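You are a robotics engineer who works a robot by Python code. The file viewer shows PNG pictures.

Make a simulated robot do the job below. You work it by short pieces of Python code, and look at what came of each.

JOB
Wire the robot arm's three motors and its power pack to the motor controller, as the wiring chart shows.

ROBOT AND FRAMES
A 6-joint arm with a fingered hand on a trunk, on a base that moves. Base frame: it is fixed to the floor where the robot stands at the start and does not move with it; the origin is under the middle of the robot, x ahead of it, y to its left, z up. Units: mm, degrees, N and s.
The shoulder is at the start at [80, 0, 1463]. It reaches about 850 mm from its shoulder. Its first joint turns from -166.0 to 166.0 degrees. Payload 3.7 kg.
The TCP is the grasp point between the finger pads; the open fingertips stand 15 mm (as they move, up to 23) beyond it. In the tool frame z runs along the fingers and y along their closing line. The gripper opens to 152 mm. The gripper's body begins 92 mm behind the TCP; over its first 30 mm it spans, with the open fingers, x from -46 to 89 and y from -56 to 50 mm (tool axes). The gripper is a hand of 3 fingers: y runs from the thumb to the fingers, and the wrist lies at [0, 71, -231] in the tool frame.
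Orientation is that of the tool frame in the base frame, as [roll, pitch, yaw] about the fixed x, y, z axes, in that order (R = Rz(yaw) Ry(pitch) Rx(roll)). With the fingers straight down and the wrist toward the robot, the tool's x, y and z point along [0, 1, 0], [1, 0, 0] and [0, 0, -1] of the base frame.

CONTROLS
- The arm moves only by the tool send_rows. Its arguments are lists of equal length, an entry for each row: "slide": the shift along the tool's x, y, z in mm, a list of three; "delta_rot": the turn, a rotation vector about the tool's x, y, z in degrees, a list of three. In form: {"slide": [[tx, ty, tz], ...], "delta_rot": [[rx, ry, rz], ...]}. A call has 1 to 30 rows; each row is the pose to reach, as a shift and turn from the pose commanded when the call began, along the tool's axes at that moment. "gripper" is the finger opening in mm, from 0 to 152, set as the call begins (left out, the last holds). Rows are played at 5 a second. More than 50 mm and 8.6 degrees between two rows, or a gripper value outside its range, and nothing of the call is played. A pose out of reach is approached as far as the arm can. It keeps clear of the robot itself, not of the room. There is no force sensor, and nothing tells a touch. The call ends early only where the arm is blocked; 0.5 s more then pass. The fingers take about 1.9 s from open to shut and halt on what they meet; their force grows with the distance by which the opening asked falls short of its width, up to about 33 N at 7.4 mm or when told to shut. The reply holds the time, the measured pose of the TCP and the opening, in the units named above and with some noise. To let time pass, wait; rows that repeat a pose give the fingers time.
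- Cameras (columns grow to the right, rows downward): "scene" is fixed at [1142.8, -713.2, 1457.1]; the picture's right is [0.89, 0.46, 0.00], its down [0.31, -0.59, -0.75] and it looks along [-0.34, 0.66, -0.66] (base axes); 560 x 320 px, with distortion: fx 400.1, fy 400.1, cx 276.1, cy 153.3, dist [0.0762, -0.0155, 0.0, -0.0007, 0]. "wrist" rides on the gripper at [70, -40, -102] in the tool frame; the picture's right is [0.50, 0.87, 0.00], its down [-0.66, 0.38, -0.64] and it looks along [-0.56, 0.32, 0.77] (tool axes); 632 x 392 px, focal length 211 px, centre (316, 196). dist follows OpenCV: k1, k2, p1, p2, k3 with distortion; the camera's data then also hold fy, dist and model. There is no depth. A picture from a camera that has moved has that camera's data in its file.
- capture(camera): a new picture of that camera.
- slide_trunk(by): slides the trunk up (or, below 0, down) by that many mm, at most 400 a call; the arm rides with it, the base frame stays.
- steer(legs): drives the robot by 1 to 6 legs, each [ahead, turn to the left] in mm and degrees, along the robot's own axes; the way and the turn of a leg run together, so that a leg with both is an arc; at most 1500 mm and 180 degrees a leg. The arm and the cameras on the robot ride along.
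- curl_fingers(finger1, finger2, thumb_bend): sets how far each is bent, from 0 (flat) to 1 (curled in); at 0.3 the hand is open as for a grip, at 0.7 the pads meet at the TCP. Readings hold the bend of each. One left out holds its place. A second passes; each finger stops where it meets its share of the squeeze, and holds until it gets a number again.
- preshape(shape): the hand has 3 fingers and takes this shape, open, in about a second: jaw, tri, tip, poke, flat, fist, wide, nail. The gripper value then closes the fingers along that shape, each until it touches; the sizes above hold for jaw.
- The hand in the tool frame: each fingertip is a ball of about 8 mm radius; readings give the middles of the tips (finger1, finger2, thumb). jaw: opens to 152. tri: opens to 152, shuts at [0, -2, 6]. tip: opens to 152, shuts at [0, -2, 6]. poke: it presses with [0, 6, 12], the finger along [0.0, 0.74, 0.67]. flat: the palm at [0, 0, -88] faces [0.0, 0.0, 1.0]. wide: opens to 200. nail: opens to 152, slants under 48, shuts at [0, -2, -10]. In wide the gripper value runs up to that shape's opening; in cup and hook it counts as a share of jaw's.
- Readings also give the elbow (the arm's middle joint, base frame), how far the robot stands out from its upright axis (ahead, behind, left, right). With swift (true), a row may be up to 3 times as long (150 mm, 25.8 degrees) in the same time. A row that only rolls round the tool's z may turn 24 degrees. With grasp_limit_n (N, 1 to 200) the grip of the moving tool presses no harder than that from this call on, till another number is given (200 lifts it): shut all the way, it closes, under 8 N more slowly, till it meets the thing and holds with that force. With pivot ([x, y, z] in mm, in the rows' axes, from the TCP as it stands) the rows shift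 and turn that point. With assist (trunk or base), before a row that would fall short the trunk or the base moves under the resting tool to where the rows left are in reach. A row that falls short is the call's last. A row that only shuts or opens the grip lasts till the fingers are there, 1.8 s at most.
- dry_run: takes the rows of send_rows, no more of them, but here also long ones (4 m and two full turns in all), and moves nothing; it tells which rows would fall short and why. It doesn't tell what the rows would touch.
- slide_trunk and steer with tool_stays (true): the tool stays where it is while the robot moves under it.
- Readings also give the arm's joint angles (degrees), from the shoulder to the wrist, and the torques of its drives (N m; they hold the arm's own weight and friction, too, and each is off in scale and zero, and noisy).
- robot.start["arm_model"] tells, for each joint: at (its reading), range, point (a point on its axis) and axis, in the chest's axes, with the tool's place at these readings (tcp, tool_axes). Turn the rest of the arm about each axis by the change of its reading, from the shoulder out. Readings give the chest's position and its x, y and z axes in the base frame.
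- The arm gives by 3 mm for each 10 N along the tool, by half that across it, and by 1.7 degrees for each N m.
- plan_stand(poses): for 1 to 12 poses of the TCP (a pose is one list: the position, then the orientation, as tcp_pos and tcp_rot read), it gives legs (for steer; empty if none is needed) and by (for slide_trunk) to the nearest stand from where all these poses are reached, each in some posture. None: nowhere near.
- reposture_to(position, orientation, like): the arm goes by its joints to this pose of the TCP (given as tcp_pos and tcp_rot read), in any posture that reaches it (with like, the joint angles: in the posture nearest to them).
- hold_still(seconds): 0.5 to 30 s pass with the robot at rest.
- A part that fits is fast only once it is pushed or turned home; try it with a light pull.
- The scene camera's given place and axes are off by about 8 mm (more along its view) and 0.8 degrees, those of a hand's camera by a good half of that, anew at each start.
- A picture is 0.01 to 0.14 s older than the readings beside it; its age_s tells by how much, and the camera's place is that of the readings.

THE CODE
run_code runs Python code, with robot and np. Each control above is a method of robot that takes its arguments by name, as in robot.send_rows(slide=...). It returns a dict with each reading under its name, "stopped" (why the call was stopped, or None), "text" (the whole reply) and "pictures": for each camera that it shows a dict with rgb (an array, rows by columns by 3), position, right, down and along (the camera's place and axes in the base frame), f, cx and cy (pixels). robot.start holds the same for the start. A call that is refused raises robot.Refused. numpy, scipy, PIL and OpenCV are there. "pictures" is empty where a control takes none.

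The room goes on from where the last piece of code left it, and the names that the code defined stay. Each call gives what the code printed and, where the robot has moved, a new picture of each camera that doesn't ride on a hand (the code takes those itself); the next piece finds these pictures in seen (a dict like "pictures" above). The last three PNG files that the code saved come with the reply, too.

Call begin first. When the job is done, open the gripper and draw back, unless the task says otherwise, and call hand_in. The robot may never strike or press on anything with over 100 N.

Request:
begin()

```text
The code runs in /workdir/runs/start0.
time_s: 0.0
tcp_pos: [321.6, -289.8, 879.5]
tcp_rot: [-179.9, 0.0, 90.0]
finger_gap: 151.8
shape: jaw
bend: [0.3, 0.3, 0.3]
fingertips: [[73.0, 42.0, 5.8], [-72.6, 41.2, 6.5], [-1.1, -83.8, 6.0]]
joint angles: [42.7, 23.4, 0.0, 62.6, -28.7, -114.7, -48.1]
joint torques: [0.36, 10.53, 0.5, 3.9, -0.35, -0.38, -0.11]
elbow: [205.3, -115.1, 1164.7]
trunk travel left (down, up): [-823.0, 17.0]
robot x, y, heading: [0.4, 2.5, 0.4]
stands out: [455.0, 268.0, 304.0, 374.0]
chest position: [-0.0, -0.5, 1463.4]
chest axes: [[1.0, 0.0, 0.0], [0.0, 1.0, 0.0001], [0.0, -0.0001, 1.0]]
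at 0 s; pictures: scene
```

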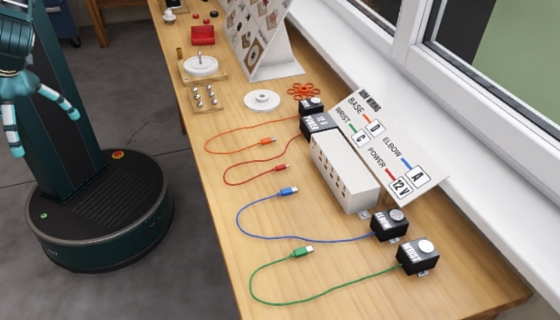

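```python
import numpy as np, cv2
from PIL import Image
print({k:v for k,v in robot.start.items() if k not in('pictures',)})
p=robot.start['pictures']
for k,v in p.items():
    print(k,{a:b for a,b in v.items() if a!='rgb'})
r=robot.capture(camera='wrist')
print(r['text'])
w=r['pictures']['wrist']
print({a:b for a,b in w.items() if a!='rgb'})
Image.fromarray(w['rgb']).resize((1264,784),Image.LANCZOS).save('w.png')
Image.fromarray(p['scene']['rgb']).resize((1680,960),Image.LANCZOS).save('s.png')
```

```text
{'stopped': None, 'text': 'time_s: 0.0\ntcp_pos: [321.6, -289.8, 879.5]\ntcp_rot: [-179.9, 0.0, 90.0]\nfinger_gap: 151.8\nshape: jaw\nbend: [0.3, 0.3, 0.3]\nfingertips: [[73.0, 42.0, 5.8], [-72.6, 41.2, 6.5], [-1.1, -83.8, 6.0]]\njoint angles: [42.7, 23.4, 0.0, 62.6, -28.7, -114.7, -48.1]\njoint torques: [0.36, 10.53, 0.5, 3.9, -0.35, -0.38, -0.11]\nelbow: [205.3, -115.1, 1164.7]\ntrunk travel left (down, up): [-823.0, 17.0]\nrobot x, y, heading: [0.4, 2.5, 0.4]\nstands out: [455.0, 268.0, 304.0, 374.0]\nchest position: [-0.0, -0.5, 1463.4]\nchest axes: [[1.0, 0.0, 0.0], [0.0, 1.0, 0.0001], [0.0, -0.0001, 1.0]]', 'time_s': 0.0, 'tcp_pos': [321.6, -289.8, 879.5], 'tcp_rot': [-179.9, 0.0, 90.0], 'finger_gap': 151.8, 'shape': 'jaw', 'bend': [0.3, 0.3, 0.3], 'fingertips': [[73.0, 42.0, 5.8], [-72.6, 41.2, 6.5], [-1.1, -83.8, 6.0]], 'joint angles': [42.7, 23.4, 0.0, 62.6, -28.7, -114.7, -48.1], 'joint torques': [0.36, 10.53, 0.5, 3.9, -0.35, -0.38, -0.11], 'elbow': [205.3, -115.1, 1164.7], 'trunk travel left (down, up)': [-823.0, 17.0], 'robot x, y, heading': [0.4, 2.5, 0.4], 'stands out': [455.0, 268.0, 304.0, 374.0], 'chest position': [-0.0, -0.5, 1463.4], 'chest axes': [[1.0, 0.0, 0.0], [0.0, 1.0, 0.0001], [0.0, -0.0001, 1.0]], 'arm_model': {'at': [42.71, 23.39, 0.0, 62.62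, -28.68, -114.69, -48.13], 'range': [[-164.0, 164.0], [-66.0, 124.0], [0.0, 0.0], [2.0, 147.0], [-164.0, 164.0], [-115.0, 55.0], [-172.0, 172.0]], 'point': [[80.0, 0.1, 98.3], [80.0, 0.1, 0.1], [109.9, -27.4, -93.9], [203.2, -113.6, -299.3], [262.8, -168.6, -340.1], [393.2, -289.0, -352.5], [348.2, -289.0, -406.1]], 'axis': [[0.0, -0.0001, -1.0], [-0.6782, -0.7348, 0.0001], [0.0, 0.0, 0.0], [-0.6782, -0.7348, 0.0001], [0.7331, -0.6766, -0.0696], [-0.5705, -0.6673, 0.4788], [-0.6428, -0.0002, -0.7661]], 'slides': [False, False, False, False, False, False, False], 'tcp': [322.5, -289.1, -583.0], 'tool_axes': [[0.0, 1.0, -0.0002], [1.0, 0.0, 0.0], [0.0, -0.0002, -1.0]]}}
scene {'position': array([1142.8, -713.2, 1457.1]), 'right': array([0.8879, 0.46  , 0.    ]), 'down': array([ 0.3053, -0.5894, -0.748 ]), 'along': array([-0.344 ,  0.6641, -0.6637]), 'f': 400.1, 'cx': 276.1, 'cy': 153.3, 'fy': 400.1, 'dist': array([ 0.0762, -0.0155,  0.    , -0.0007,  0.    ]), 'model': 'radial', 'age_s': 0.129}
wrist {'position': array([ 281.9, -221. ,  983.1]), 'right': array([ 8.665e-01,  4.991e-01, -4.000e-04]), 'down': array([ 0.3824, -0.6635,  0.6429]), 'along': array([ 0.3207, -0.5573, -0.7659]), 'f': 211.2, 'cx': 316.0, 'cy': 196.0, 'age_s': 0.102}
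taken
{'position': array([ 281.9, -221. ,  983.1]), 'right': array([ 8.665e-01,  4.991e-01, -4.000e-04]), 'down': array([ 0.3824, -0.6635,  0.6429]), 'along': array([ 0.3207, -0.5573, -0.7659]), 'f': 211.2, 'cx': 316.0, 'cy': 196.0, 'age_s': 0.102}
at 0 s; pictures: w.png, s.png
```

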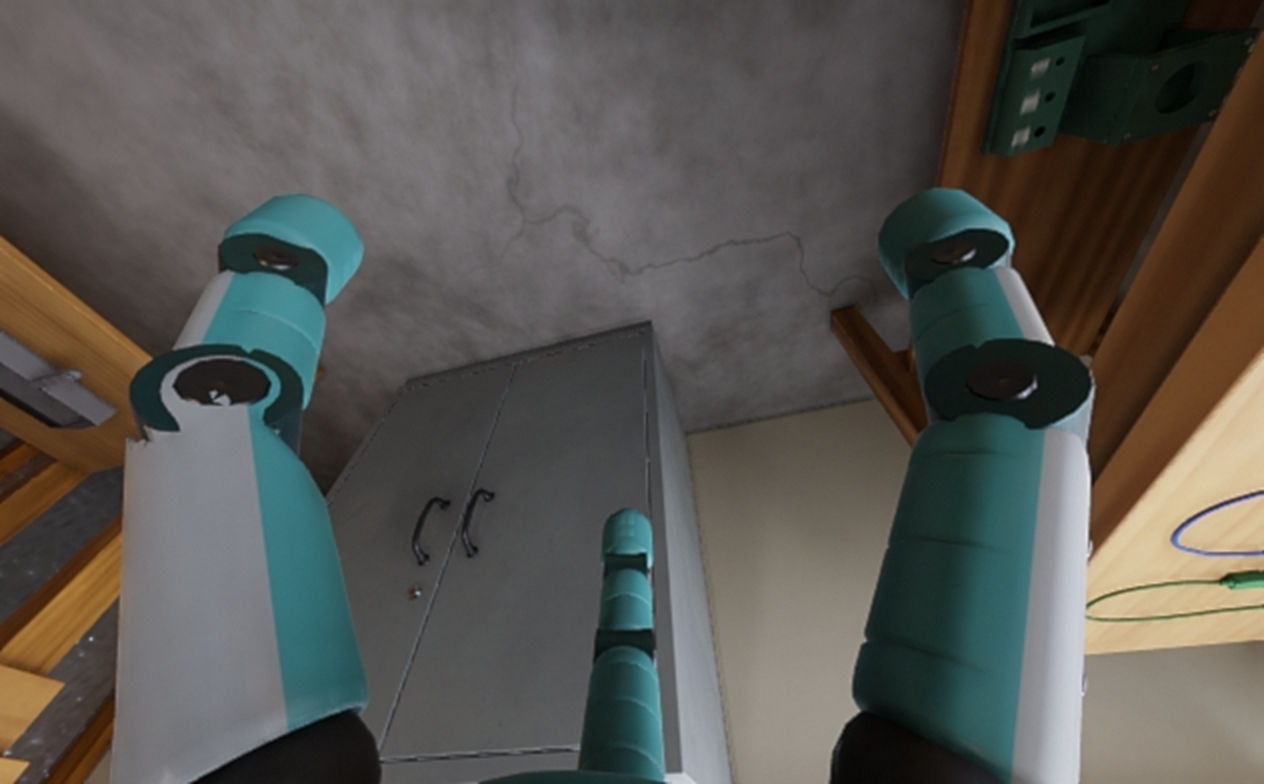

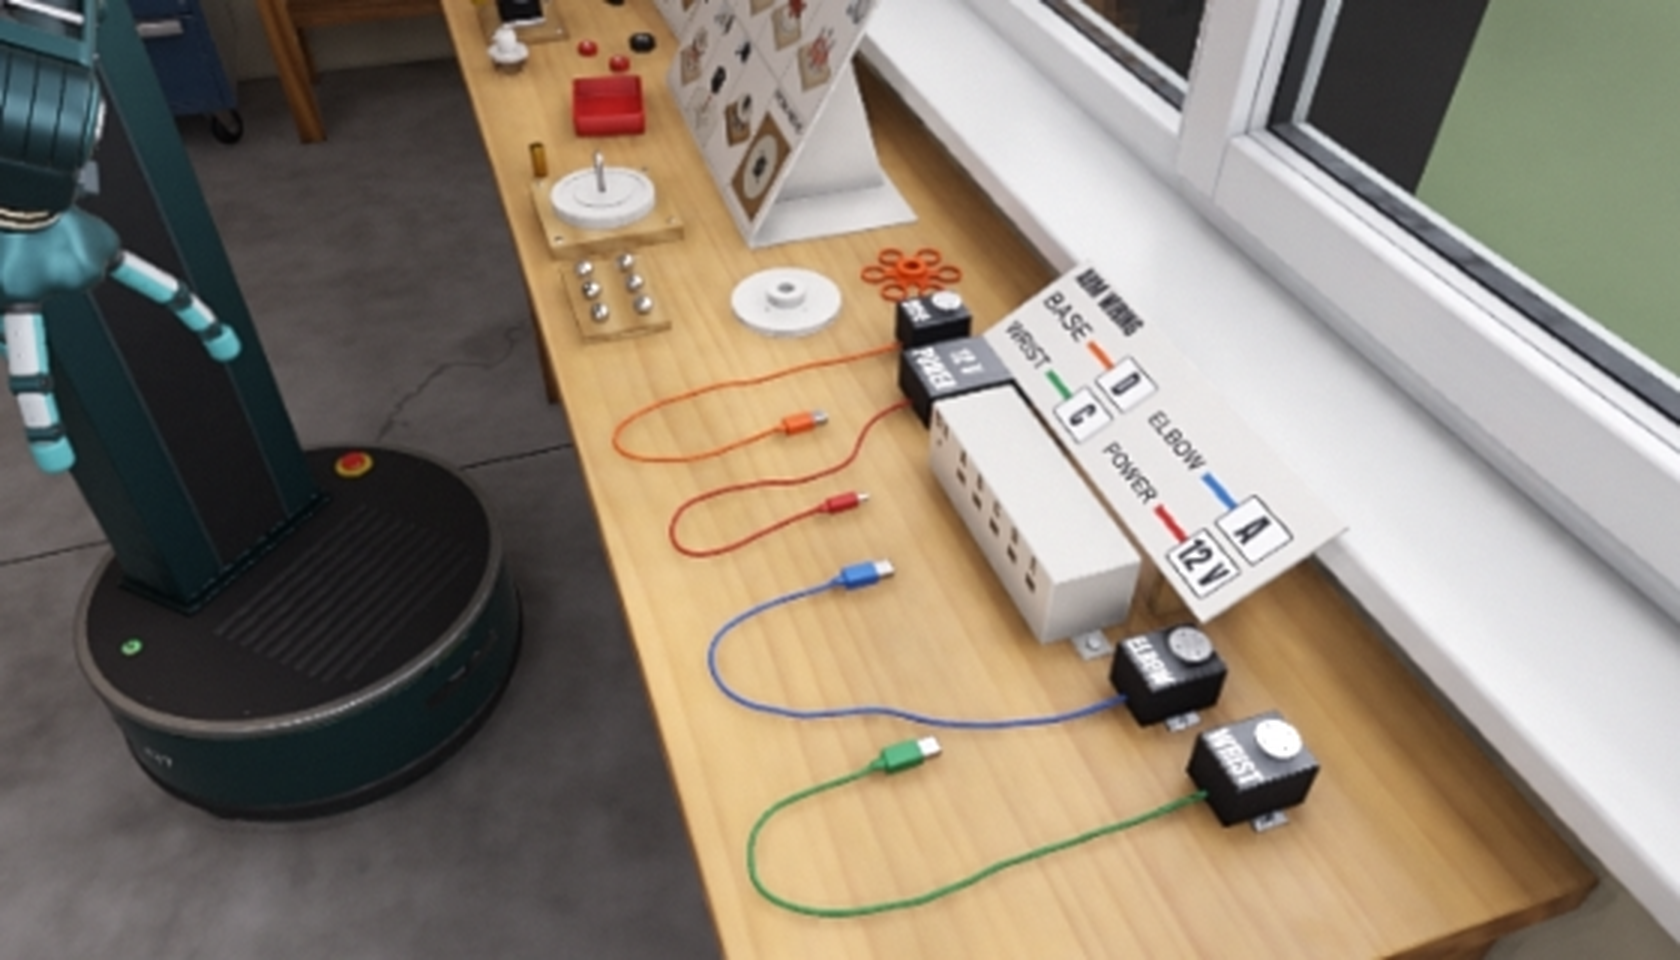

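```python
from scipy.spatial.transform import Rotation as Rot
np.set_printoptions(precision=2,suppress=True,linewidth=150)
def ray(c,u,v):
    if 'dist' in c:
        K=np.array([[c['f'],0,c['cx']],[0,c.get('fy',c['f']),c['cy']],[0,0,1]])
        x,y=cv2.undistortPoints(np.array([[[u,v]]],float),K,np.array(c['dist'],float))[0,0]
    else:
        x=(u-c['cx'])/c['f'];y=(v-c['cy'])/c['f']
    d=c['along']+x*c['right']+y*c['down']
    return np.array(c['position'],float),d/np.linalg.norm(d)
def onz(c,u,v,z):
    o,d=ray(c,u,v);return o+d*(z-o[2])/d[2]
def onx(c,u,v,x):
    o,d=ray(c,u,v);return o+d*(x-o[0])/d[0]
def tri(rays):
    A=np.zeros((3,3));b=np.zeros(3)
    for o,d in rays:
        M=np.eye(3)-np.outer(d,d);A+=M;b+=M@o
    p=np.linalg.solve(A,b)
    return p,[round(float(np.linalg.norm(np.cross(p-o,d))),2) for o,d in rays]
def proj(c,P):
    q=np.array(P,float)-c['position']
    x=q@c['right']/(q@c['along']);y=q@c['down']/(q@c['along'])
    if 'dist' in c:
        k1,k2,p1,p2,k3=c['dist'];r2=x*x+y*y;s=1+k1*r2+k2*r2**2+k3*r2**3
        x,y=x*s+2*p1*x*y+p2*(r2+2*x*x),y*s+p1*(r2+2*y*y)+2*p2*x*y
    return np.array([c['cx']+c['f']*x,c['cy']+c.get('fy',c['f'])*y])
S0=robot.start['pictures']['scene'];W0=w
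print(tri([ray(S0,884/3,763/3),ray(W0,1222/2,579/2)]))
for z in (750,800,850):
  print(z)
  for n,(u,v) in dict(orange=(800,423),red=(843,502),blue=(860,575),green=(903,756),ctl_near=(1043,642),ctl_far=(933,468),edge1=(560,400),edge2=(725,955),corner=(1595,880)).items():
    print(' ',n,onz(S0,u/3,v/3,z))
```

```text
(array([ 965.23, -286.23,  787.35]), [3.89, 3.89])
750
  orange [729.7   27.74 750.  ]
  red [812.36 -47.99 750.  ]
  blue [ 862.7  -117.27  750.  ]
  green [ 964.22 -255.99  750.  ]
  ctl_near [1015.7 -115.1  750. ]
  ctl_far [863.11  27.19 750.  ]
  edge1 [514.43 -46.18 750.  ]
  edge2 [ 927.38 -432.04  750.  ]
  corner [1380.78 -135.71  750.  ]
800
  orange [758.91 -24.65 800.  ]
  red [835.72 -95.03 800.  ]
  blue [ 882.5  -159.41  800.  ]
  green [ 976.85 -288.32  800.  ]
  ctl_near [1024.69 -157.39  800.  ]
  ctl_far [882.88 -25.16 800.  ]
  edge1 [558.86 -93.34 800.  ]
  edge2 [ 942.61 -451.92  800.  ]
  corner [1363.95 -176.55  800.  ]
850
  orange [788.12 -77.04 850.  ]
  red [ 859.09 -142.06  850.  ]
  blue [ 902.31 -201.55  850.  ]
  green [ 989.47 -320.65  850.  ]
  ctl_near [1033.68 -199.69  850.  ]
  ctl_far [902.66 -77.51 850.  ]
  edge1 [ 603.29 -140.51  850.  ]
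  edge2 [ 957.84 -471.8   850.  ]
  corner [1347.12 -217.38  850.  ]
at 0 s; pictures: none, as the robot has not moved
```

```python
def grip(g,n=3,**k):
    return robot.send_rows(slide=[[0,0,0]]*n,delta_rot=[[0,0,0]]*n,gripper=g,**k)
ims=[]
for sh in ('jaw','tip','nail','tri'):
    r=robot.preshape(shape=sh)
    print(sh,r['finger_gap'],r['fingertips'],r['bend'])
    for g in (60,40,25,15,8,0):
        r=grip(g,4)
        print('  ',g,r['finger_gap'],r['fingertips'],r['bend'],r['time_s'])
        if g==15: ims.append(robot.capture(camera='wrist')['pictures']['wrist']['rgb'])
Image.fromarray(np.vstack([np.hstack(ims[:2]),np.hstack(ims[2:])])).save('w.png')
print(r['text'])
```

```text
jaw 151.8 [[73.0, 42.0, 5.8], [-72.6, 41.2, 6.5], [-1.1, -83.8, 6.0]] [0.3, 0.3, 0.3]
   60 58.9 [[33.4, 18.9, 6.3], [-34.1, 19.4, 6.1], [-0.6, -38.9, 6.2]] [0.54, 0.54, 0.54] 3.6
   40 40.1 [[24.1, 14.3, 5.7], [-24.0, 14.2, 7.1], [0.3, -28.4, 5.6]] [0.6, 0.6, 0.59] 5.2
   25 25.3 [[18.8, 10.1, 6.0], [-18.0, 10.4, 5.4], [0.2, -21.2, 5.4]] [0.64, 0.64, 0.63] 6.9
   15 14.8 [[13.3, 7.5, 5.6], [-13.3, 7.6, 6.1], [0.2, -16.3, 6.5]] [0.67, 0.67, 0.66] 8.2
   8 8.4 [[10.1, 5.5, 6.0], [-9.9, 6.0, 6.0], [0.3, -12.6, 6.1]] [0.68, 0.68, 0.68] 9.7
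   0 0.1 [[5.0, 3.0, 6.2], [-4.7, 2.9, 6.1], [0.0, -5.9, 5.9]] [0.71, 0.71, 0.7] 10.8
tip 139.2 [[66.5, 38.4, 9.5], [-67.5, 38.2, 9.9], [-0.4, -77.8, 8.7]] [0.33, 0.33, 0.33]
   60 60.2 [[33.4, 19.4, 5.8], [-33.4, 18.6, 6.4], [0.5, -37.5, 5.7]] [0.55, 0.55, 0.54] 14.6
   40 39.3 [[24.0, 14.4, 6.3], [-23.4, 14.6, 6.6], [-0.1, -29.4, 6.6]] [0.6, 0.6, 0.6] 16.4
   25 25.7 [[17.4, 9.5, 5.5], [-17.8, 11.1, 6.6], [0.4, -21.3, 5.5]] [0.64, 0.64, 0.63] 17.9
   15 16.3 [[12.6, 8.0, 6.3], [-13.3, 8.1, 5.7], [0.5, -16.1, 6.0]] [0.66, 0.66, 0.66] 19.4
   8 9.5 [[10.8, 5.4, 5.5], [-10.7, 6.7, 6.4], [0.1, -12.0, 6.5]] [0.68, 0.68, 0.68] 20.9
   0 0.1 [[5.6, 3.4, 5.5], [-5.3, 3.2, 4.8], [0.2, -5.7, 5.7]] [0.71, 0.71, 0.7] 22.1
nail 142.4 [[64.6, 38.1, 10.0], [-65.2, 37.4, 9.4], [0.2, -76.6, 8.7]] [0.34, 0.34, 0.33]
   60 59.5 [[33.5, 18.8, -2.1], [-33.1, 19.8, -2.0], [0.2, -37.8, -2.3]] [0.56, 0.56, 0.45] 26.1
   40 37.7 [[23.3, 14.1, -9.5], [-24.1, 13.9, -9.4], [0.1, -27.8, -9.9]] [0.64, 0.64, 0.51] 28.1
   25 25.0 [[18.4, 9.4, -9.5], [-17.7, 10.1, -9.3], [0.1, -21.5, -9.3]] [0.7, 0.7, 0.55] 29.8
   15 15.1 [[13.8, 8.6, -10.2], [-14.5, 8.3, -10.2], [-0.1, -16.2, -10.2]] [0.72, 0.72, 0.58] 31.4
   8 8.1 [[10.5, 6.0, -10.4], [-11.9, 6.3, -9.8], [-0.4, -12.3, -10.2]] [0.73, 0.73, 0.6] 32.5
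   0 0.0 [[5.8, 2.8, -10.7], [-6.2, 2.8, -10.0], [-0.3, -6.4, -10.5]] [0.76, 0.76, 0.9] 34.0
tri 143.8 [[70.5, 39.0, 6.1], [-70.4, 41.1, 6.4], [-0.1, -80.3, 6.4]] [0.32, 0.32, 0.33]
   60 59.4 [[32.8, 18.4, 5.8], [-32.9, 19.2, 5.8], [0.6, -37.7, 5.9]] [0.54, 0.54, 0.54] 38.0
   40 40.4 [[23.8, 13.5, 6.0], [-24.1, 13.7, 6.4], [0.6, -27.8, 6.1]] [0.6, 0.6, 0.59] 39.5
   25 26.5 [[18.0, 10.5, 5.8], [-17.7, 10.3, 5.9], [-0.2, -21.2, 6.3]] [0.64, 0.63, 0.63] 41.4
   15 14.5 [[13.4, 7.7, 6.1], [-12.3, 7.8, 5.8], [-0.1, -16.1, 6.3]] [0.66, 0.66, 0.66] 43.0
   8 8.4 [[9.7, 6.1, 6.2], [-10.1, 6.5, 6.4], [0.9, -12.1, 6.0]] [0.68, 0.68, 0.68] 44.2
   0 0.0 [[5.3, 2.7, 4.7], [-5.6, 3.2, 4.8], [0.3, -5.9, 4.7]] [0.71, 0.71, 0.7] 45.5
time_s: 45.5
tcp_pos: [321.6, -289.8, 879.5]
tcp_rot: [-179.9, 0.0, 90.0]
finger_gap: 0.0
shape: tri
bend: [0.71, 0.71, 0.7]
fingertips: [[5.3, 2.7, 4.7], [-5.6, 3.2, 4.8], [0.3, -5.9, 4.7]]
joint angles: [42.7, 23.4, 0.0, 62.6, -28.7, -114.7, -48.1]
joint torques: [0.21, 10.27, 0.32, 3.78, -0.34, -0.33, -0.12]
elbow: [205.3, -115.1, 1164.7]
joints allow a turn about the tool's z of: [0.0, -120.0]
trunk travel left (down, up): [-823.0, 17.0]
robot x, y, heading: [0.4, 2.5, 0.4]
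stands out: [455.0, 268.0, 304.0, 342.0]
chest position: [-0.0, -0.5, 1463.4]
chest axes: [[1.0, 0.0, 0.0], [0.0, 1.0, 0.0001], [0.0, -0.0001, 1.0]]
at 46 s; pictures: scene, w.png
```

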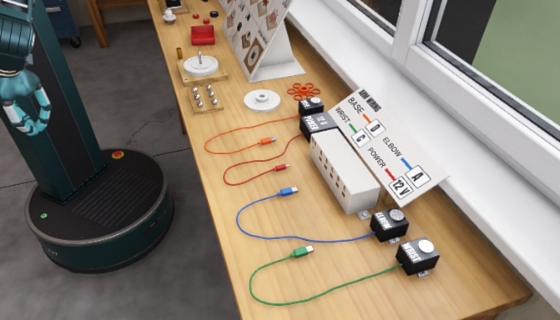

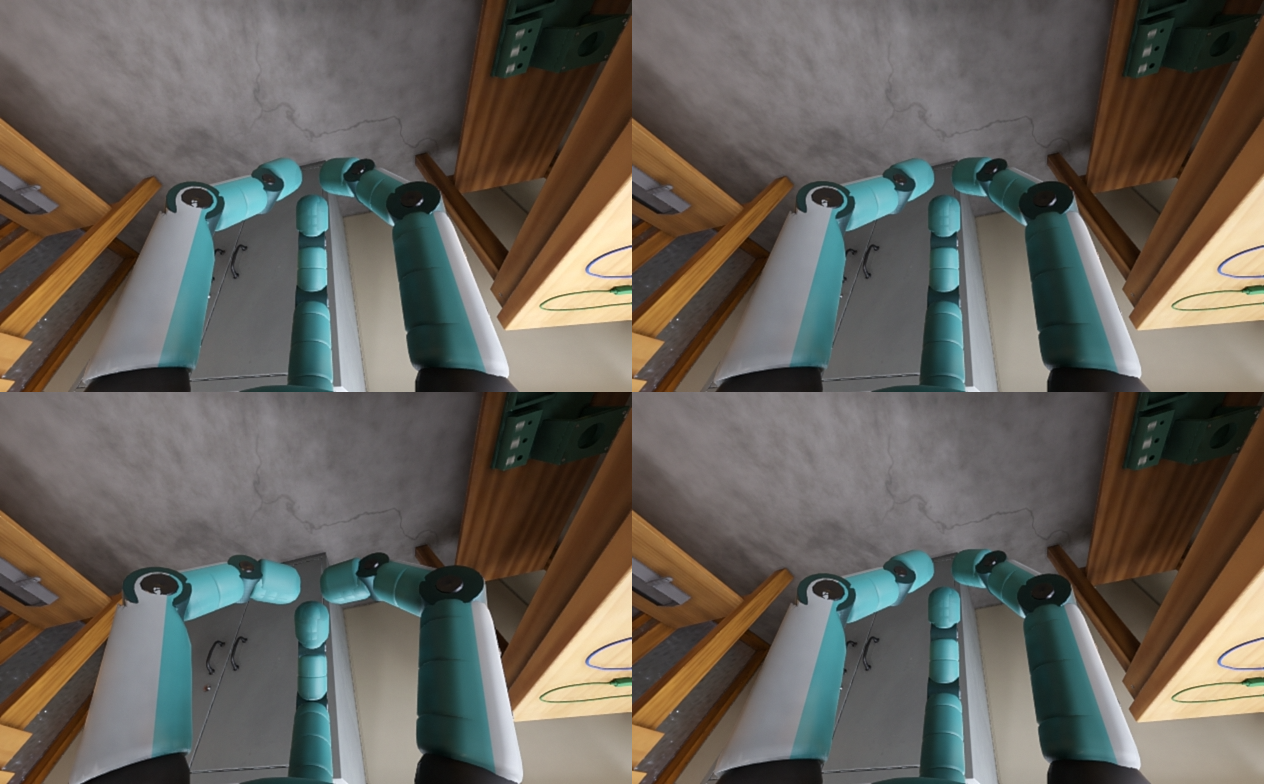

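```python
for n,(u,v) in dict(cab1=(650,325),cab2=(408,382),cab_back=(690,432),tableleg=(845,310),wall=(870,398),leftleg=(320,370),shelf=(940,380)).items():
    print(n,onz(W0,u/2,v/2,0))
for n,(u,v) in dict(leg=(552,402),base=(300,810),leg2=(312,140)).items():
    print(n,onz(S0,u/3,v/3,0))
for n,(u,v) in dict(edge0=(443,0),edge1=(560,400),edge2=(725,955),corner=(1595,880),e3=(1390,958),ctl_near=(1043,642),ctl_far=(933,468)).items():
    print(' ',n,onz(S0,u/3,v/3,785))
```

```text
cab1 [ 618.29 -708.97    0.  ]
cab2 [   95.76 -1236.02     0.  ]
cab_back [ 945.45 -990.11    0.  ]
tableleg [1036.03 -416.12    0.  ]
wall [1339.5  -591.79   -0.  ]
leftleg [ -135.47 -1317.66     0.  ]
shelf [1462.01 -439.72    0.  ]
leg [-161.88  649.26    0.  ]
base [  80.71 -219.91    0.  ]
leg2 [-1344.3  1230.2     0. ]
  edge0 [-156.54  590.    785.  ]
  edge1 [545.53 -79.2  785.  ]
  edge2 [ 938.04 -445.95  785.  ]
  corner [1369.  -164.3  785. ]
  e3 [1271.4  -271.13  785.  ]
  ctl_near [1021.99 -144.71  785.  ]
  ctl_far [876.95  -9.45 785.  ]
at 46 s; pictures: none, as the robot has not moved
```

```python
TH=np.radians(46.6)
RT=Rot.from_euler('z',TH).as_matrix()   # table frame -> base
def T2B(p): return RT@np.array(p,float)
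def B2T(p): return RT.T@np.array(p,float)
class St: pass
st=St()
def meas(r):
    return np.array(r['tcp_pos'],float),Rot.from_euler('xyz',r['tcp_rot'],degrees=True).as_matrix()
def sync(r):
    st.p,st.R=meas(r); st.last=r
def rows_to(p,R,step=30,astep=6,n=None):
    d=st.R.T@(np.array(p,float)-st.p); rv=Rot.from_matrix(st.R.T@R).as_rotvec(degrees=True)
    if n is None: n=max(1,int(np.ceil(max(np.linalg.norm(d)/step,np.linalg.norm(rv)/astep))))
    return [list(map(float,d*(i+1)/n)) for i in range(n)],[list(map(float,rv*(i+1)/n)) for i in range(n)]
def brief(r):
    p,R=meas(r)
    print('t',r['time_s'],'T',B2T(p),'gap',r['finger_gap'],'J',r['joint angles'],'stop',r['stopped'])
def goB(p,R=None,step=30,astep=6,quiet=False,**k):
    if R is None:R=st.R
    p=np.array(p,float)
    while True:
        s,d=rows_to(p,R,step,astep)
        last=len(s)<=30
        s,d=s[:30],d[:30]
        r=robot.send_rows(slide=s,delta_rot=d,**k)
        st.p=st.p+st.R@np.array(s[-1]); st.R=st.R@Rot.from_rotvec(d[-1],degrees=True).as_matrix(); st.last=r
        pm,Rm=meas(r)
        if r['stopped'] or np.linalg.norm(pm-st.p)>8:
            print('!!',r['text']); sync(r); return r
        if last:break
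    if not quiet: brief(r)
    return r
def dry(p,R):
    s,d=rows_to(p,R,60,12)
    return robot.dry_run(slide=s,delta_rot=d)['text']
sync(r)
print(dry(st.p+[0,0,170],st.R))
r=robot.steer(legs=[[0,-48]]);print(r['text']);sync(r)
```

```text
would fall short: row 1, 2, 3 (row 1: joint 5 at its end (1 is at the shoulder); short by 54.0 mm and 0.0 degrees; no clear posture reaches the last pose from here; it does with the base 450.0 mm ahead and 0.0 to the left; with assist the robot looks for a place from which the rows are in reach)
fingertips at the last pose, as now bent (base frame): [[325.0, -284.0, 1045.0], [325.0, -294.0, 1045.0], [316.0, -289.0, 1045.0]]
time_s: 48.2
tcp_pos: [2.7, -434.0, 877.9]
tcp_rot: [180.0, 0.0, 42.1]
finger_gap: 0.0
shape: tri
bend: [0.71, 0.71, 0.7]
fingertips: [[5.3, 2.7, 4.7], [-5.6, 3.2, 4.8], [0.3, -5.9, 4.7]]
joint angles: [42.7, 23.4, 0.0, 62.5, -28.6, -114.6, -48.1]
joint torques: [0.16, 9.97, 0.42, 3.78, -0.45, -0.35, -0.08]
elbow: [49.6, -227.2, 1162.1]
trunk travel left (down, up): [-823.0, 17.0]
robot x, y, heading: [-1.1, -1.0, -47.7]
stands out: [456.0, 268.0, 304.0, 342.0]
chest position: [0.3, -0.5, 1463.4]
chest axes: [[0.6699, -0.7425, -0.0002], [0.7425, 0.6699, -0.0001], [0.0002, -0.0001, 1.0]]
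at 48 s; pictures: scene
```

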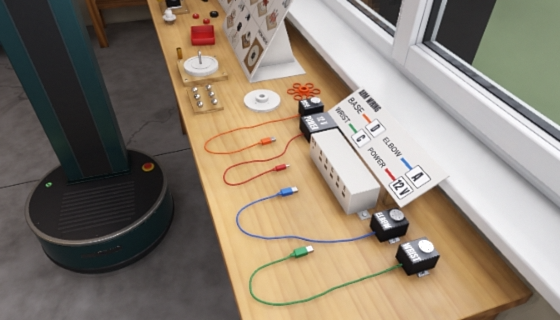

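```python
AM=robot.start['arm_model']
AT=np.array(AM['at']);PT=np.array(AM['point']);AX=np.array(AM['axis']);RG=np.array(AM['range'])
def fk(q,pts=False):
    R=np.eye(3);t=np.zeros(3);P=[]
    for i in range(7):
        P.append(R@PT[i]+t)
        if i==2: continue
        Ri=Rot.from_rotvec(AX[i]/np.linalg.norm(AX[i])*np.radians(q[i]-AT[i])).as_matrix()
        t=t+R@(PT[i]-Ri@PT[i]);R=R@Ri
    p=R@np.array(AM['tcp'])+t;Rt=R@np.array(AM['tool_axes']).T
    return (p,Rt,np.array(P)) if pts else (p,Rt)
for q in ([0,0,0,90,0,0,0],[0,0,0,0,0,0,0],[0,0,0,90,0,-90,0],[0,0,0,90,0,0,90],AT):
    p,R,P=fk(q,True);print(q,p,'\n',R,'\n',P)
```

```text
[0, 0, 0, 90, 0, 0, 0] [ 598.67    0.05 -282.4 ] 
 [[-0.   -0.64  0.77]
 [ 1.    0.    0.  ]
 [-0.    0.77  0.64]] 
 [[  80.      0.1    98.3 ]
 [  79.99    0.1     0.1 ]
 [  79.95    0.17 -102.3 ]
 [ 114.98    0.09 -341.25]
 [ 198.72    0.11 -376.32]
 [ 376.64    0.1  -376.36]
 [ 446.62    0.09 -376.4 ]]
[0, 0, 0, 0, 0, 0, 0] [ 173.84   -0.05 -824.94] 
 [[-0.    0.77  0.64]
 [ 1.    0.   -0.  ]
 [-0.    0.64 -0.77]] 
 [[  80.      0.1    98.3 ]
 [  79.99    0.1     0.1 ]
 [  79.95    0.17 -102.3 ]
 [ 114.98    0.09 -341.25]
 [  79.92    0.09 -424.99]
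 [  79.87    0.05 -602.91]
 [  79.84    0.03 -672.89]]
[0, 0, 0, 90, 0, -90, 0] [ 470.61    0.02 -598.4 ] 
 [[-0.    0.77  0.64]
 [ 1.    0.    0.  ]
 [-0.    0.64 -0.77]] 
 [[  80.      0.1    98.3 ]
 [  79.99    0.1     0.1 ]
 [  79.95    0.17 -102.3 ]
 [ 114.98    0.09 -341.25]
 [ 198.72    0.11 -376.32]
 [ 376.64    0.1  -376.36]
 [ 376.61    0.09 -446.35]]
[0, 0, 0, 90, 0, 0, 90] [ 598.66  -93.93 -376.46] 
 [[ 0.   -0.64  0.77]
 [ 0.   -0.77 -0.64]
 [ 1.    0.    0.  ]] 
 [[  80.      0.1    98.3 ]
 [  79.99    0.1     0.1 ]
 [  79.95    0.17 -102.3 ]
 [ 114.98    0.09 -341.25]
 [ 198.72    0.11 -376.32]
 [ 376.64    0.1  -376.36]
 [ 446.62    0.09 -376.4 ]]
[  42.71   23.39    0.     62.62  -28.68 -114.69  -48.13] [ 322.5 -289.1 -583. ] 
 [[ 0.  1.  0.]
 [ 1.  0. -0.]
 [-0.  0. -1.]] 
 [[  80.     0.1   98.3]
 [  80.     0.1    0.1]
 [ 109.9  -27.4  -93.9]
 [ 203.2 -113.6 -299.3]
 [ 262.8 -168.6 -340.1]
 [ 393.2 -289.  -352.5]
 [ 348.2 -289.  -406.1]]
at 48 s; pictures: none, as the robot has not moved
```

```python
from scipy.optimize import least_squares
IDX=[0,1,3,4,5,6]
def ik(pc,Rc,q0=None,tries=25,seed=0):
    rng=np.random.default_rng(seed);sols=[]
    lo=RG[IDX,0];hi=RG[IDX,1]
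    def res(x):
        q=np.zeros(7);q[IDX]=x;p,R=fk(q)
        return np.r_[p-pc,200*Rot.from_matrix(R.T@Rc).as_rotvec()]
    starts=[np.clip(np.array(q0)[IDX],lo+.01,hi-.01)] if q0 is not None else [rng.uniform(lo,hi)*np.array([.4,.5,1,1,1,1]) for _ in range(tries)]
    for x0 in starts:
        s=least_squares(res,np.clip(x0,lo+.01,hi-.01),bounds=(lo,hi),max_nfev=60)
        if np.linalg.norm(s.fun)<1:
            q=np.zeros(7);q[IDX]=s.x
            if not any(np.abs(q-o).max()<2 for o in sols): sols.append(q)
    return sols
def chest_of(u,v,head,z=1463.4):
    return T2B([u,v,z]),Rot.from_euler('z',head,degrees=True).as_matrix()
def ikT(pT,RTool,ch,**k):
    cp,cR=ch
    return ik(cR.T@(T2B(pT)-cp),cR.T@RT@RTool,**k)
def Rdown(psi,tilt=0,roll=0):
    # table frame; tool z down, tool x at angle psi from +u; tilt>0 leans tool z toward +u
    c,s=np.cos(np.radians(psi)),np.sin(np.radians(psi))
    R=np.array([[c,s,0],[s,-c,0],[0,0,-1.]]).T
    return Rot.from_euler('x',roll,degrees=True).as_matrix()@Rot.from_euler('y',-tilt,degrees=True).as_matrix()@R
print(Rdown(180,20))
for zc in (1463,1300,1200):
  ch=chest_of(-20,-500,25,zc)
  for psi,t in ((180,0),(150,0),(210,0),(150,30),(210,30),(0,0),(-90,0),(-90,30)):
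    print(zc,psi,t,[np.round(q).astype(int).tolist() for q in ikT([540,-740,820],Rdown(psi,t),ch,tries=10)])
```

```text
[[-0.94  0.    0.34]
 [ 0.    1.    0.  ]
 [-0.34  0.   -0.94]]
1463 180 0 []
1463 150 0 []
1463 210 0 []
1463 150 30 [[-1, 34, 0, 26, -41, -48, -47], [-1, 44, 0, 2, -51, -39, -32], [-1, 34, 0, 26, 139, 48, 133]]
1463 210 30 [[2, 22, 0, 39, -81, -14, -61], [2, 22, 0, 39, 99, 14, 119]]
1463 0 0 []
1463 -90 0 []
1463 -90 30 [[13, 32, 0, 13, -61, 37, -139], [13, 32, 0, 13, 119, -37, 41]]
1300 180 0 [[-6, 39, 0, 58, -38, -85, -106]]
1300 150 0 [[-6, 50, 0, 35, -39, -95, -76]]
1300 210 0 [[-3, 32, 0, 70, -27, -72, -137]]
1300 150 30 [[-1, 23, 0, 83, -29, -87, -74]]
1300 210 30 [[2, 13, 0, 91, -20, -47, -128], [2, 13, 0, 91, 160, 46, 52]]
1300 0 0 []
1300 -90 0 [[5, 30, 0, 73, 18, -68, 152]]
1300 -90 30 [[13, 13, 0, 87, -131, 45, -52], [13, 13, 0, 87, 49, -45, 128]]
1200 180 0 [[-6, 42, 0, 74, -39, -100, -118]]
1200 150 0 [[-6, 49, 0, 58, -42, -112, -91]]
1200 210 0 [[-3, 37, 0, 84, -25, -89, -145]]
1200 150 30 [[-1, 28, 0, 96, -30, -103, -84]]
1200 210 30 [[2, 17, 0, 107, -15, -66, -135]]
1200 0 0 []
1200 -90 0 [[5, 35, 0, 87, 17, -86, 157]]
1200 -90 30 [[13, 16, 0, 104, 38, -60, 146]]
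at 48 s; pictures: none, as the robot has not moved
```

```python
def chest_now(r): return np.array(r['chest position']),np.array(r['chest axes']).T
q=[-25,-22,0,105,-29,-87,-74]
p,R=fk(q);print(p,R)
cp,cR=chest_now(r)
pb=cp+cR@p;Rb=cR@R;print(B2T(pb))
r=robot.reposture_to(position=pb.tolist(),orientation=Rot.from_matrix(Rb).as_euler('xyz',degrees=True).tolist(),like=q);print(r['text']);sync(r)
def snap(name='w.png',sc=2):
    c=robot.capture(camera='wrist')['pictures']['wrist']
    if name: Image.fromarray(c['rgb']).resize((632*sc,392*sc),Image.LANCZOS).save(name)
    return c
c=snap()
```

```text
[ 244.35   46.01 -635.58] [[-0.97 -0.22  0.02]
 [-0.22  0.96  0.2 ]
 [-0.06  0.19 -0.98]]
[  26.31 -247.67  827.77]
Traceback (most recent call last):
  File "code8", line 7, in <module>
    r=robot.reposture_to(position=pb.tolist(),orientation=Rot.from_matrix(Rb).as_euler('xyz',degrees=True).tolist(),like=q);print(r['text']);sync(r)
Refused: it found no way there; nothing moved
at 48 s; pictures: scene
```

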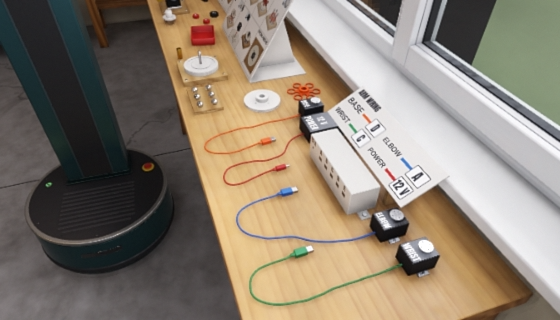

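```python
for q in ([-30,-5,0,125,-29,-87,-74],[-30,0,0,130,-29,-90,-74],[-30,10,0,115,-29,-95,-74],[-30,0,0,120,-29,-80,-74],[-35,-10,0,135,-29,-80,-74]):
    p,R,P=fk(q,True);pb=cp+cR@p;print(q,p,B2T(pb),'z axis',R[:,2],'wrist',B2T(cp+cR@P[5]))
```

```text
[-30, -5, 0, 125, -29, -87, -74] [ 440.29  176.   -428.68] [ 140.4  -453.33 1034.61] z axis [ 0.49  0.48 -0.72] wrist [ 100.73 -305.31 1220.75]
[-30, 0, 0, 130, -29, -90, -74] [ 467.38  190.72 -365.62] [ 152.93 -481.52 1097.67] z axis [ 0.57  0.53 -0.63] wrist [ 104.49 -313.2  1263.36]
[-30, 10, 0, 115, -29, -95, -74] [ 502.27  210.07 -400.94] [ 169.46 -517.83 1062.34] z axis [ 0.48  0.47 -0.74] wrist [ 134.67 -376.59 1254.63]
[-30, 0, 0, 120, -29, -80, -74] [ 482.24  203.71 -408.94] [ 164.7  -497.35 1054.34] z axis [ 0.54  0.53 -0.65] wrist [ 113.58 -332.29 1222.49]
[-35, -10, 0, 135, -29, -80, -74] [ 417.51  206.16 -373.39] [ 172.27 -433.02 1089.91] z axis [ 0.54  0.61 -0.59] wrist [  99.86 -260.97 1242.51]
at 48 s; pictures: none, as the robot has not moved
```

```python
q=[-35,-5,0,128,-29,-90,-74]
p,R=fk(q);pb=cp+cR@p;Rb=cR@R;print(B2T(pb))
r=robot.reposture_to(position=pb.tolist(),orientation=Rot.from_matrix(Rb).as_euler('xyz',degrees=True).tolist(),like=q);print(r['text']);sync(r)
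def snap(name='w.png',sc=2):
    c=robot.capture(camera='wrist')['pictures']['wrist']
    if name: Image.fromarray(c['rgb']).resize((632*sc,392*sc),Image.LANCZOS).save(name)
    return c
r=grip(152,1)
c=snap()
```

```text
[ 169.14 -435.23 1047.87]
time_s: 51.3
tcp_pos: [431.9, -175.6, 1046.4]
tcp_rot: [158.2, 39.7, 148.9]
finger_gap: 0.0
shape: tri
bend: [0.71, 0.71, 0.7]
fingertips: [[5.3, 2.7, 4.7], [-5.6, 3.2, 4.8], [0.3, -5.9, 4.7]]
joint angles: [-35.0, -5.0, 0.0, 128.0, -29.0, -89.9, -73.9]
joint torques: [0.37, 4.33, 0.35, 4.36, -0.2, 0.76, 0.06]
elbow: [60.2, -59.7, 1119.1]
trunk travel left (down, up): [-823.0, 17.0]
robot x, y, heading: [-1.1, -1.0, -47.7]
stands out: [440.0, 268.0, 304.0, 304.0]
chest position: [-0.1, -0.5, 1463.4]
chest axes: [[0.6706, -0.7418, 0.0], [0.7418, 0.6706, 0.0001], [-0.0001, -0.0001, 1.0]]
at 53 s; pictures: scene, w.png
```

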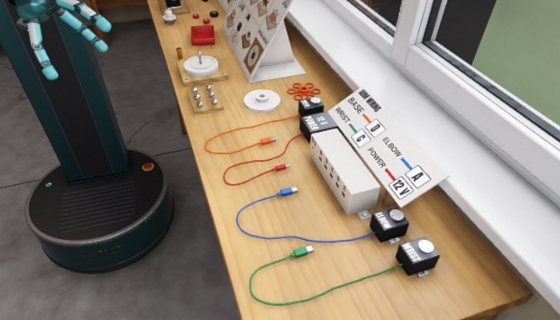

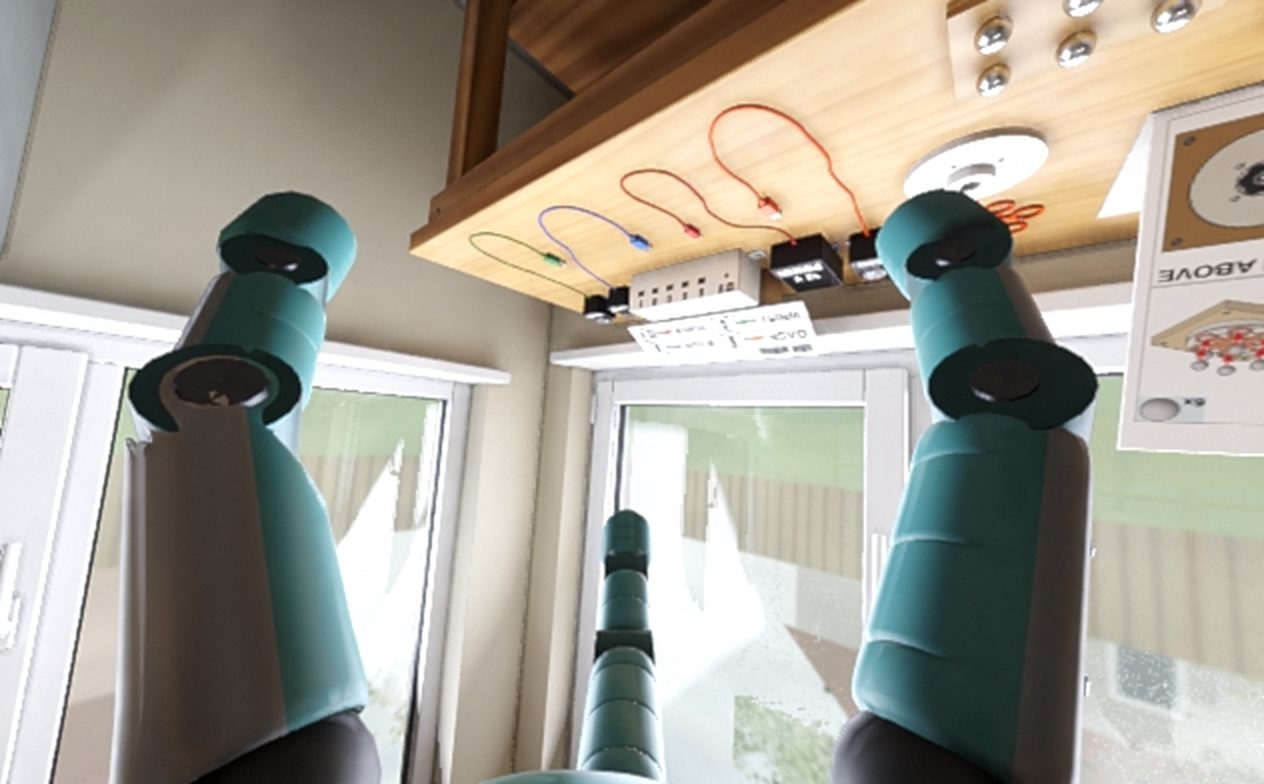

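```python
r=robot.steer(legs=[[530,0],[0,62]]);print(r['text']);sync(r)
print(B2T(st.p),B2T(r['chest position']))
c=snap()
```

```text
time_s: 58.6
tcp_pos: [719.7, -102.7, 1048.7]
tcp_rot: [158.0, 39.5, -149.5]
finger_gap: 151.7
shape: tri
bend: [0.3, 0.3, 0.3]
fingertips: [[72.9, 42.7, 6.3], [-72.7, 41.8, 5.9], [0.5, -85.1, 5.3]]
joint angles: [-35.0, -5.1, 0.0, 128.0, -29.0, -89.8, -73.9]
joint torques: [0.42, 3.88, 0.28, 4.5, -0.26, 0.64, 0.01]
elbow: [440.3, -375.7, 1119.1]
trunk travel left (down, up): [-823.0, 17.0]
robot x, y, heading: [361.1, -397.2, 13.6]
stands out: [479.0, 268.0, 304.0, 304.0]
chest position: [359.8, -399.6, 1463.5]
chest axes: [[0.9715, 0.2369, -0.0001], [-0.2369, 0.9715, 0.0002], [0.0001, -0.0001, 1.0]]
[ 419.88 -593.48 1048.7 ] [ -43.13 -535.98 1463.5 ]
at 59 s; pictures: scene, w.png
```

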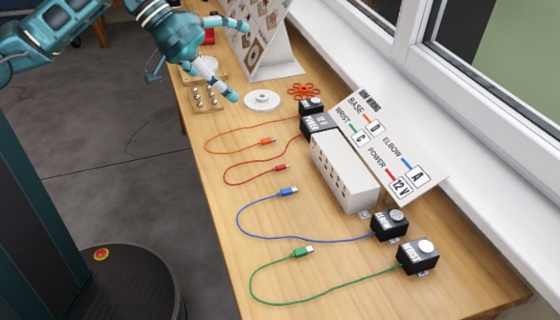

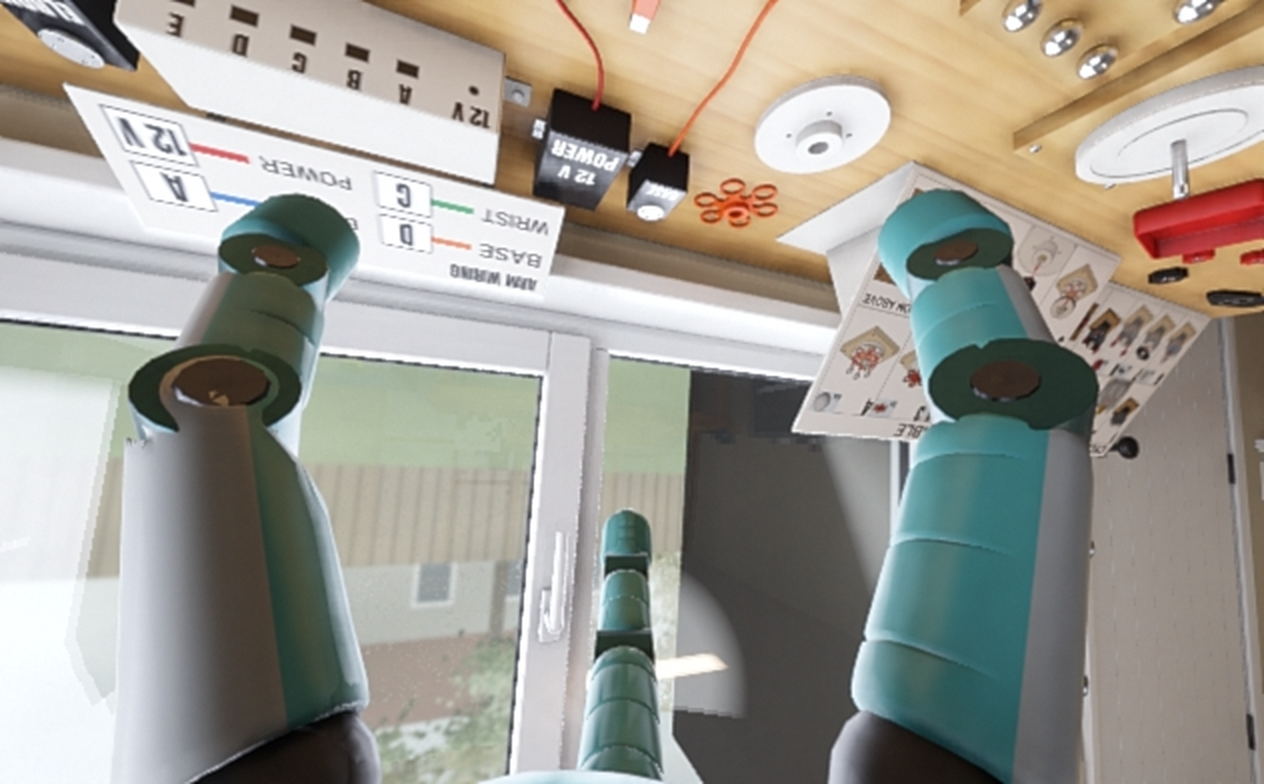

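```python
def goT(p,R=None,**k):
    return goB(T2B(p),None if R is None else RT@R,**k)
def curT(): return B2T(st.p),RT.T@st.R
def chk(pT,R,dz=0,r=None):
    cp,cR=chest_now(r or st.last)
    s=ikT(pT,R,(cp+[0,0,dz],cR),q0=st.last['joint angles'])
    return [np.round(q).astype(int).tolist() for q in s]
for dz in (0,-100,-170,-230):
    print(dz,chk([450,-720,900],Rdown(150,10),dz),chk([450,-720,1000],Rdown(150,20),dz),chk([500,-720,800],Rdown(150,0),dz),chk([560,-780,820],Rdown(180,0),dz))
print(dry(T2B([440,-700,1020]),RT@Rdown(150,30)))
```

```text
0 [[-22, 23, 0, 68, -36, -95, -70]] [[-21, 18, 0, 98, -35, -107, -79]] [] []
-100 [[-22, 24, 0, 88, -39, -112, -83]] [] [] []
-170 [] [] [[-24, 42, 0, 48, -38, -104, -74]] [[-19, 54, 0, 28, -40, -75, -95]]
-230 [] [] [[-24, 42, 0, 61, -41, -114, -83]] [[-19, 51, 0, 48, -39, -88, -106]]
every row is in reach
fingertips at the last pose, as now bent (base frame): [[734.0, -135.0, 993.0], [863.0, -106.0, 1056.0], [840.0, -236.0, 993.0]]
at 59 s; pictures: scene
```

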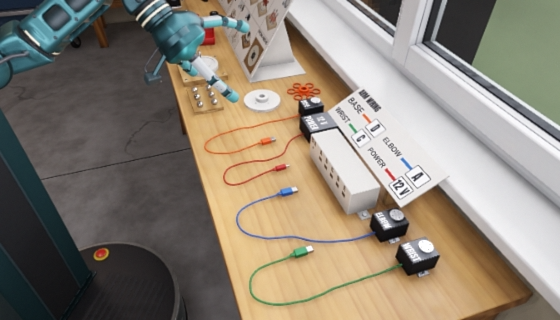

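```python
r=goT([440,-700,1000],Rdown(150,25))
r=goT([450,-720,910],Rdown(150,10))
V={}
def snapR(name='w.png',sc=2):
    c=robot.capture(camera='wrist')['pictures']['wrist']
    if name: Image.fromarray(c['rgb'][::-1,::-1]).resize((632*sc,392*sc),Image.LANCZOS).save(name)
    return c
robot.hold_still(seconds=0.5)
V['a']=snapR('a.png')
```

```text
t 60.2 T [ 439.54 -699.99 1000.7 ] gap 151.7 J [-23.4, 12.2, 0.0, 104.7, -34.3, -105.4, -74.3] stop None
t 61.6 T [ 451.09 -719.63  908.5 ] gap 151.7 J [-22.2, 23.2, 0.0, 69.7, -35.8, -96.9, -70.5] stop None
at 62 s; pictures: scene, a.png
```

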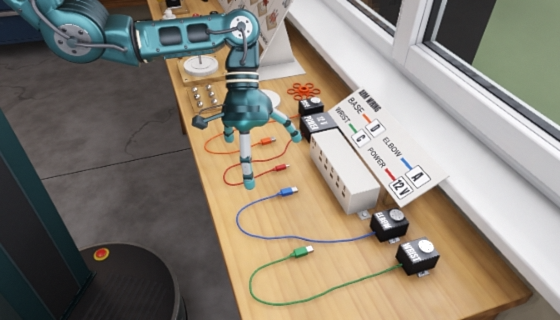

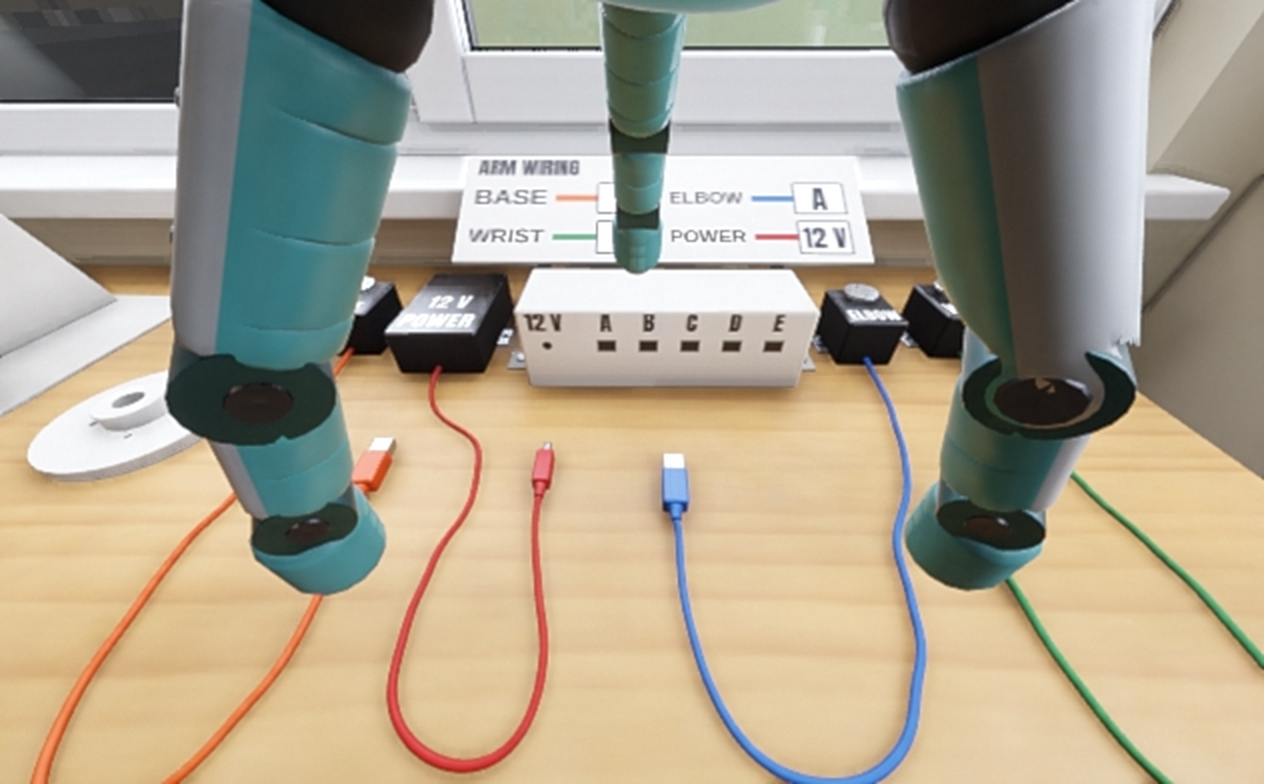

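```python
def camT(c):
    d=dict(c)
    for k in ('position','right','down','along'): d[k]=B2T(c[k])
    return d
def U(u,v,sc=2):  # pixel of the rotated, scaled picture -> raw pixel
    return 631-((u+.5)/sc-.5),391-((v+.5)/sc-.5)
c=camT(V['a']);print(c['position'])
bl=onz(c,*U(531,386),785);br=onz(c,*U(797,386),785);print(bl,br)
for n,p in dict(tl=(514,311),tr=(817,311),pw=(547,345),A=(607,346),B=(648,346),C=(690,346),D=(732,346),E=(773,346)).items(): print(n,onx(c,*U(*p),bl[0]))
for n,p in dict(bluetip=(673,455),bluef=(674,472),blueb=(676,503),bl=(663,490),br=(688,490),redtip=(548,443),redf=(546,450),redb=(541,483),otip=(385,439)).items(): print(n,onz(c,*U(*p),792))
r=robot.slide_trunk(by=-60);sync(r);brief(r)
r=goT([470,-690,850],Rdown(150,5));robot.hold_still(seconds=0.5);V['b']=snapR('b.png')
r=goT([470,-790,850],Rdown(150,5));robot.hold_still(seconds=0.5);V['c']=snapR('c.png')
```

```text
[ 354.65 -720.4   995.9 ]
[ 613.43 -644.01  785.  ] [ 612.68 -854.24  785.  ]
tl [ 613.43 -642.22  851.61]
tr [ 613.43 -851.4   851.35]
pw [ 613.43 -661.42  823.62]
A [ 613.43 -705.23  822.66]
B [ 613.43 -735.29  822.6 ]
C [ 613.43 -766.14  822.54]
D [ 613.43 -797.03  822.48]
E [ 613.43 -827.23  822.42]
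bluetip [ 534.91 -749.11  792.  ]
bluef [ 521.17 -748.57  792.  ]
blueb [ 498.71 -747.79  792.  ]
bl [ 507.79 -740.95  792.  ]
br [ 507.72 -755.66  792.  ]
redtip [ 545.64 -667.99  792.  ]
redf [ 539.52 -667.59  792.  ]
redb [ 513.21 -668.47  792.  ]
otip [ 549.7  -559.73  792.  ]
t 63.4 T [ 450.65 -719.9   848.7 ] gap 151.7 J [-22.3, 23.1, 0.0, 70.1, -35.8, -97.0, -70.5] stop None
t 64.2 T [ 471.57 -687.87  849.  ] gap 151.7 J [-27.0, 30.4, 0.0, 57.7, -36.3, -99.5, -67.0] stop None
t 66.1 T [ 469.79 -789.62  849.1 ] gap 151.7 J [-15.0, 35.7, 0.0, 47.8, -37.5, -88.6, -73.8] stop None
at 67 s; pictures: scene, b.png, c.png
```

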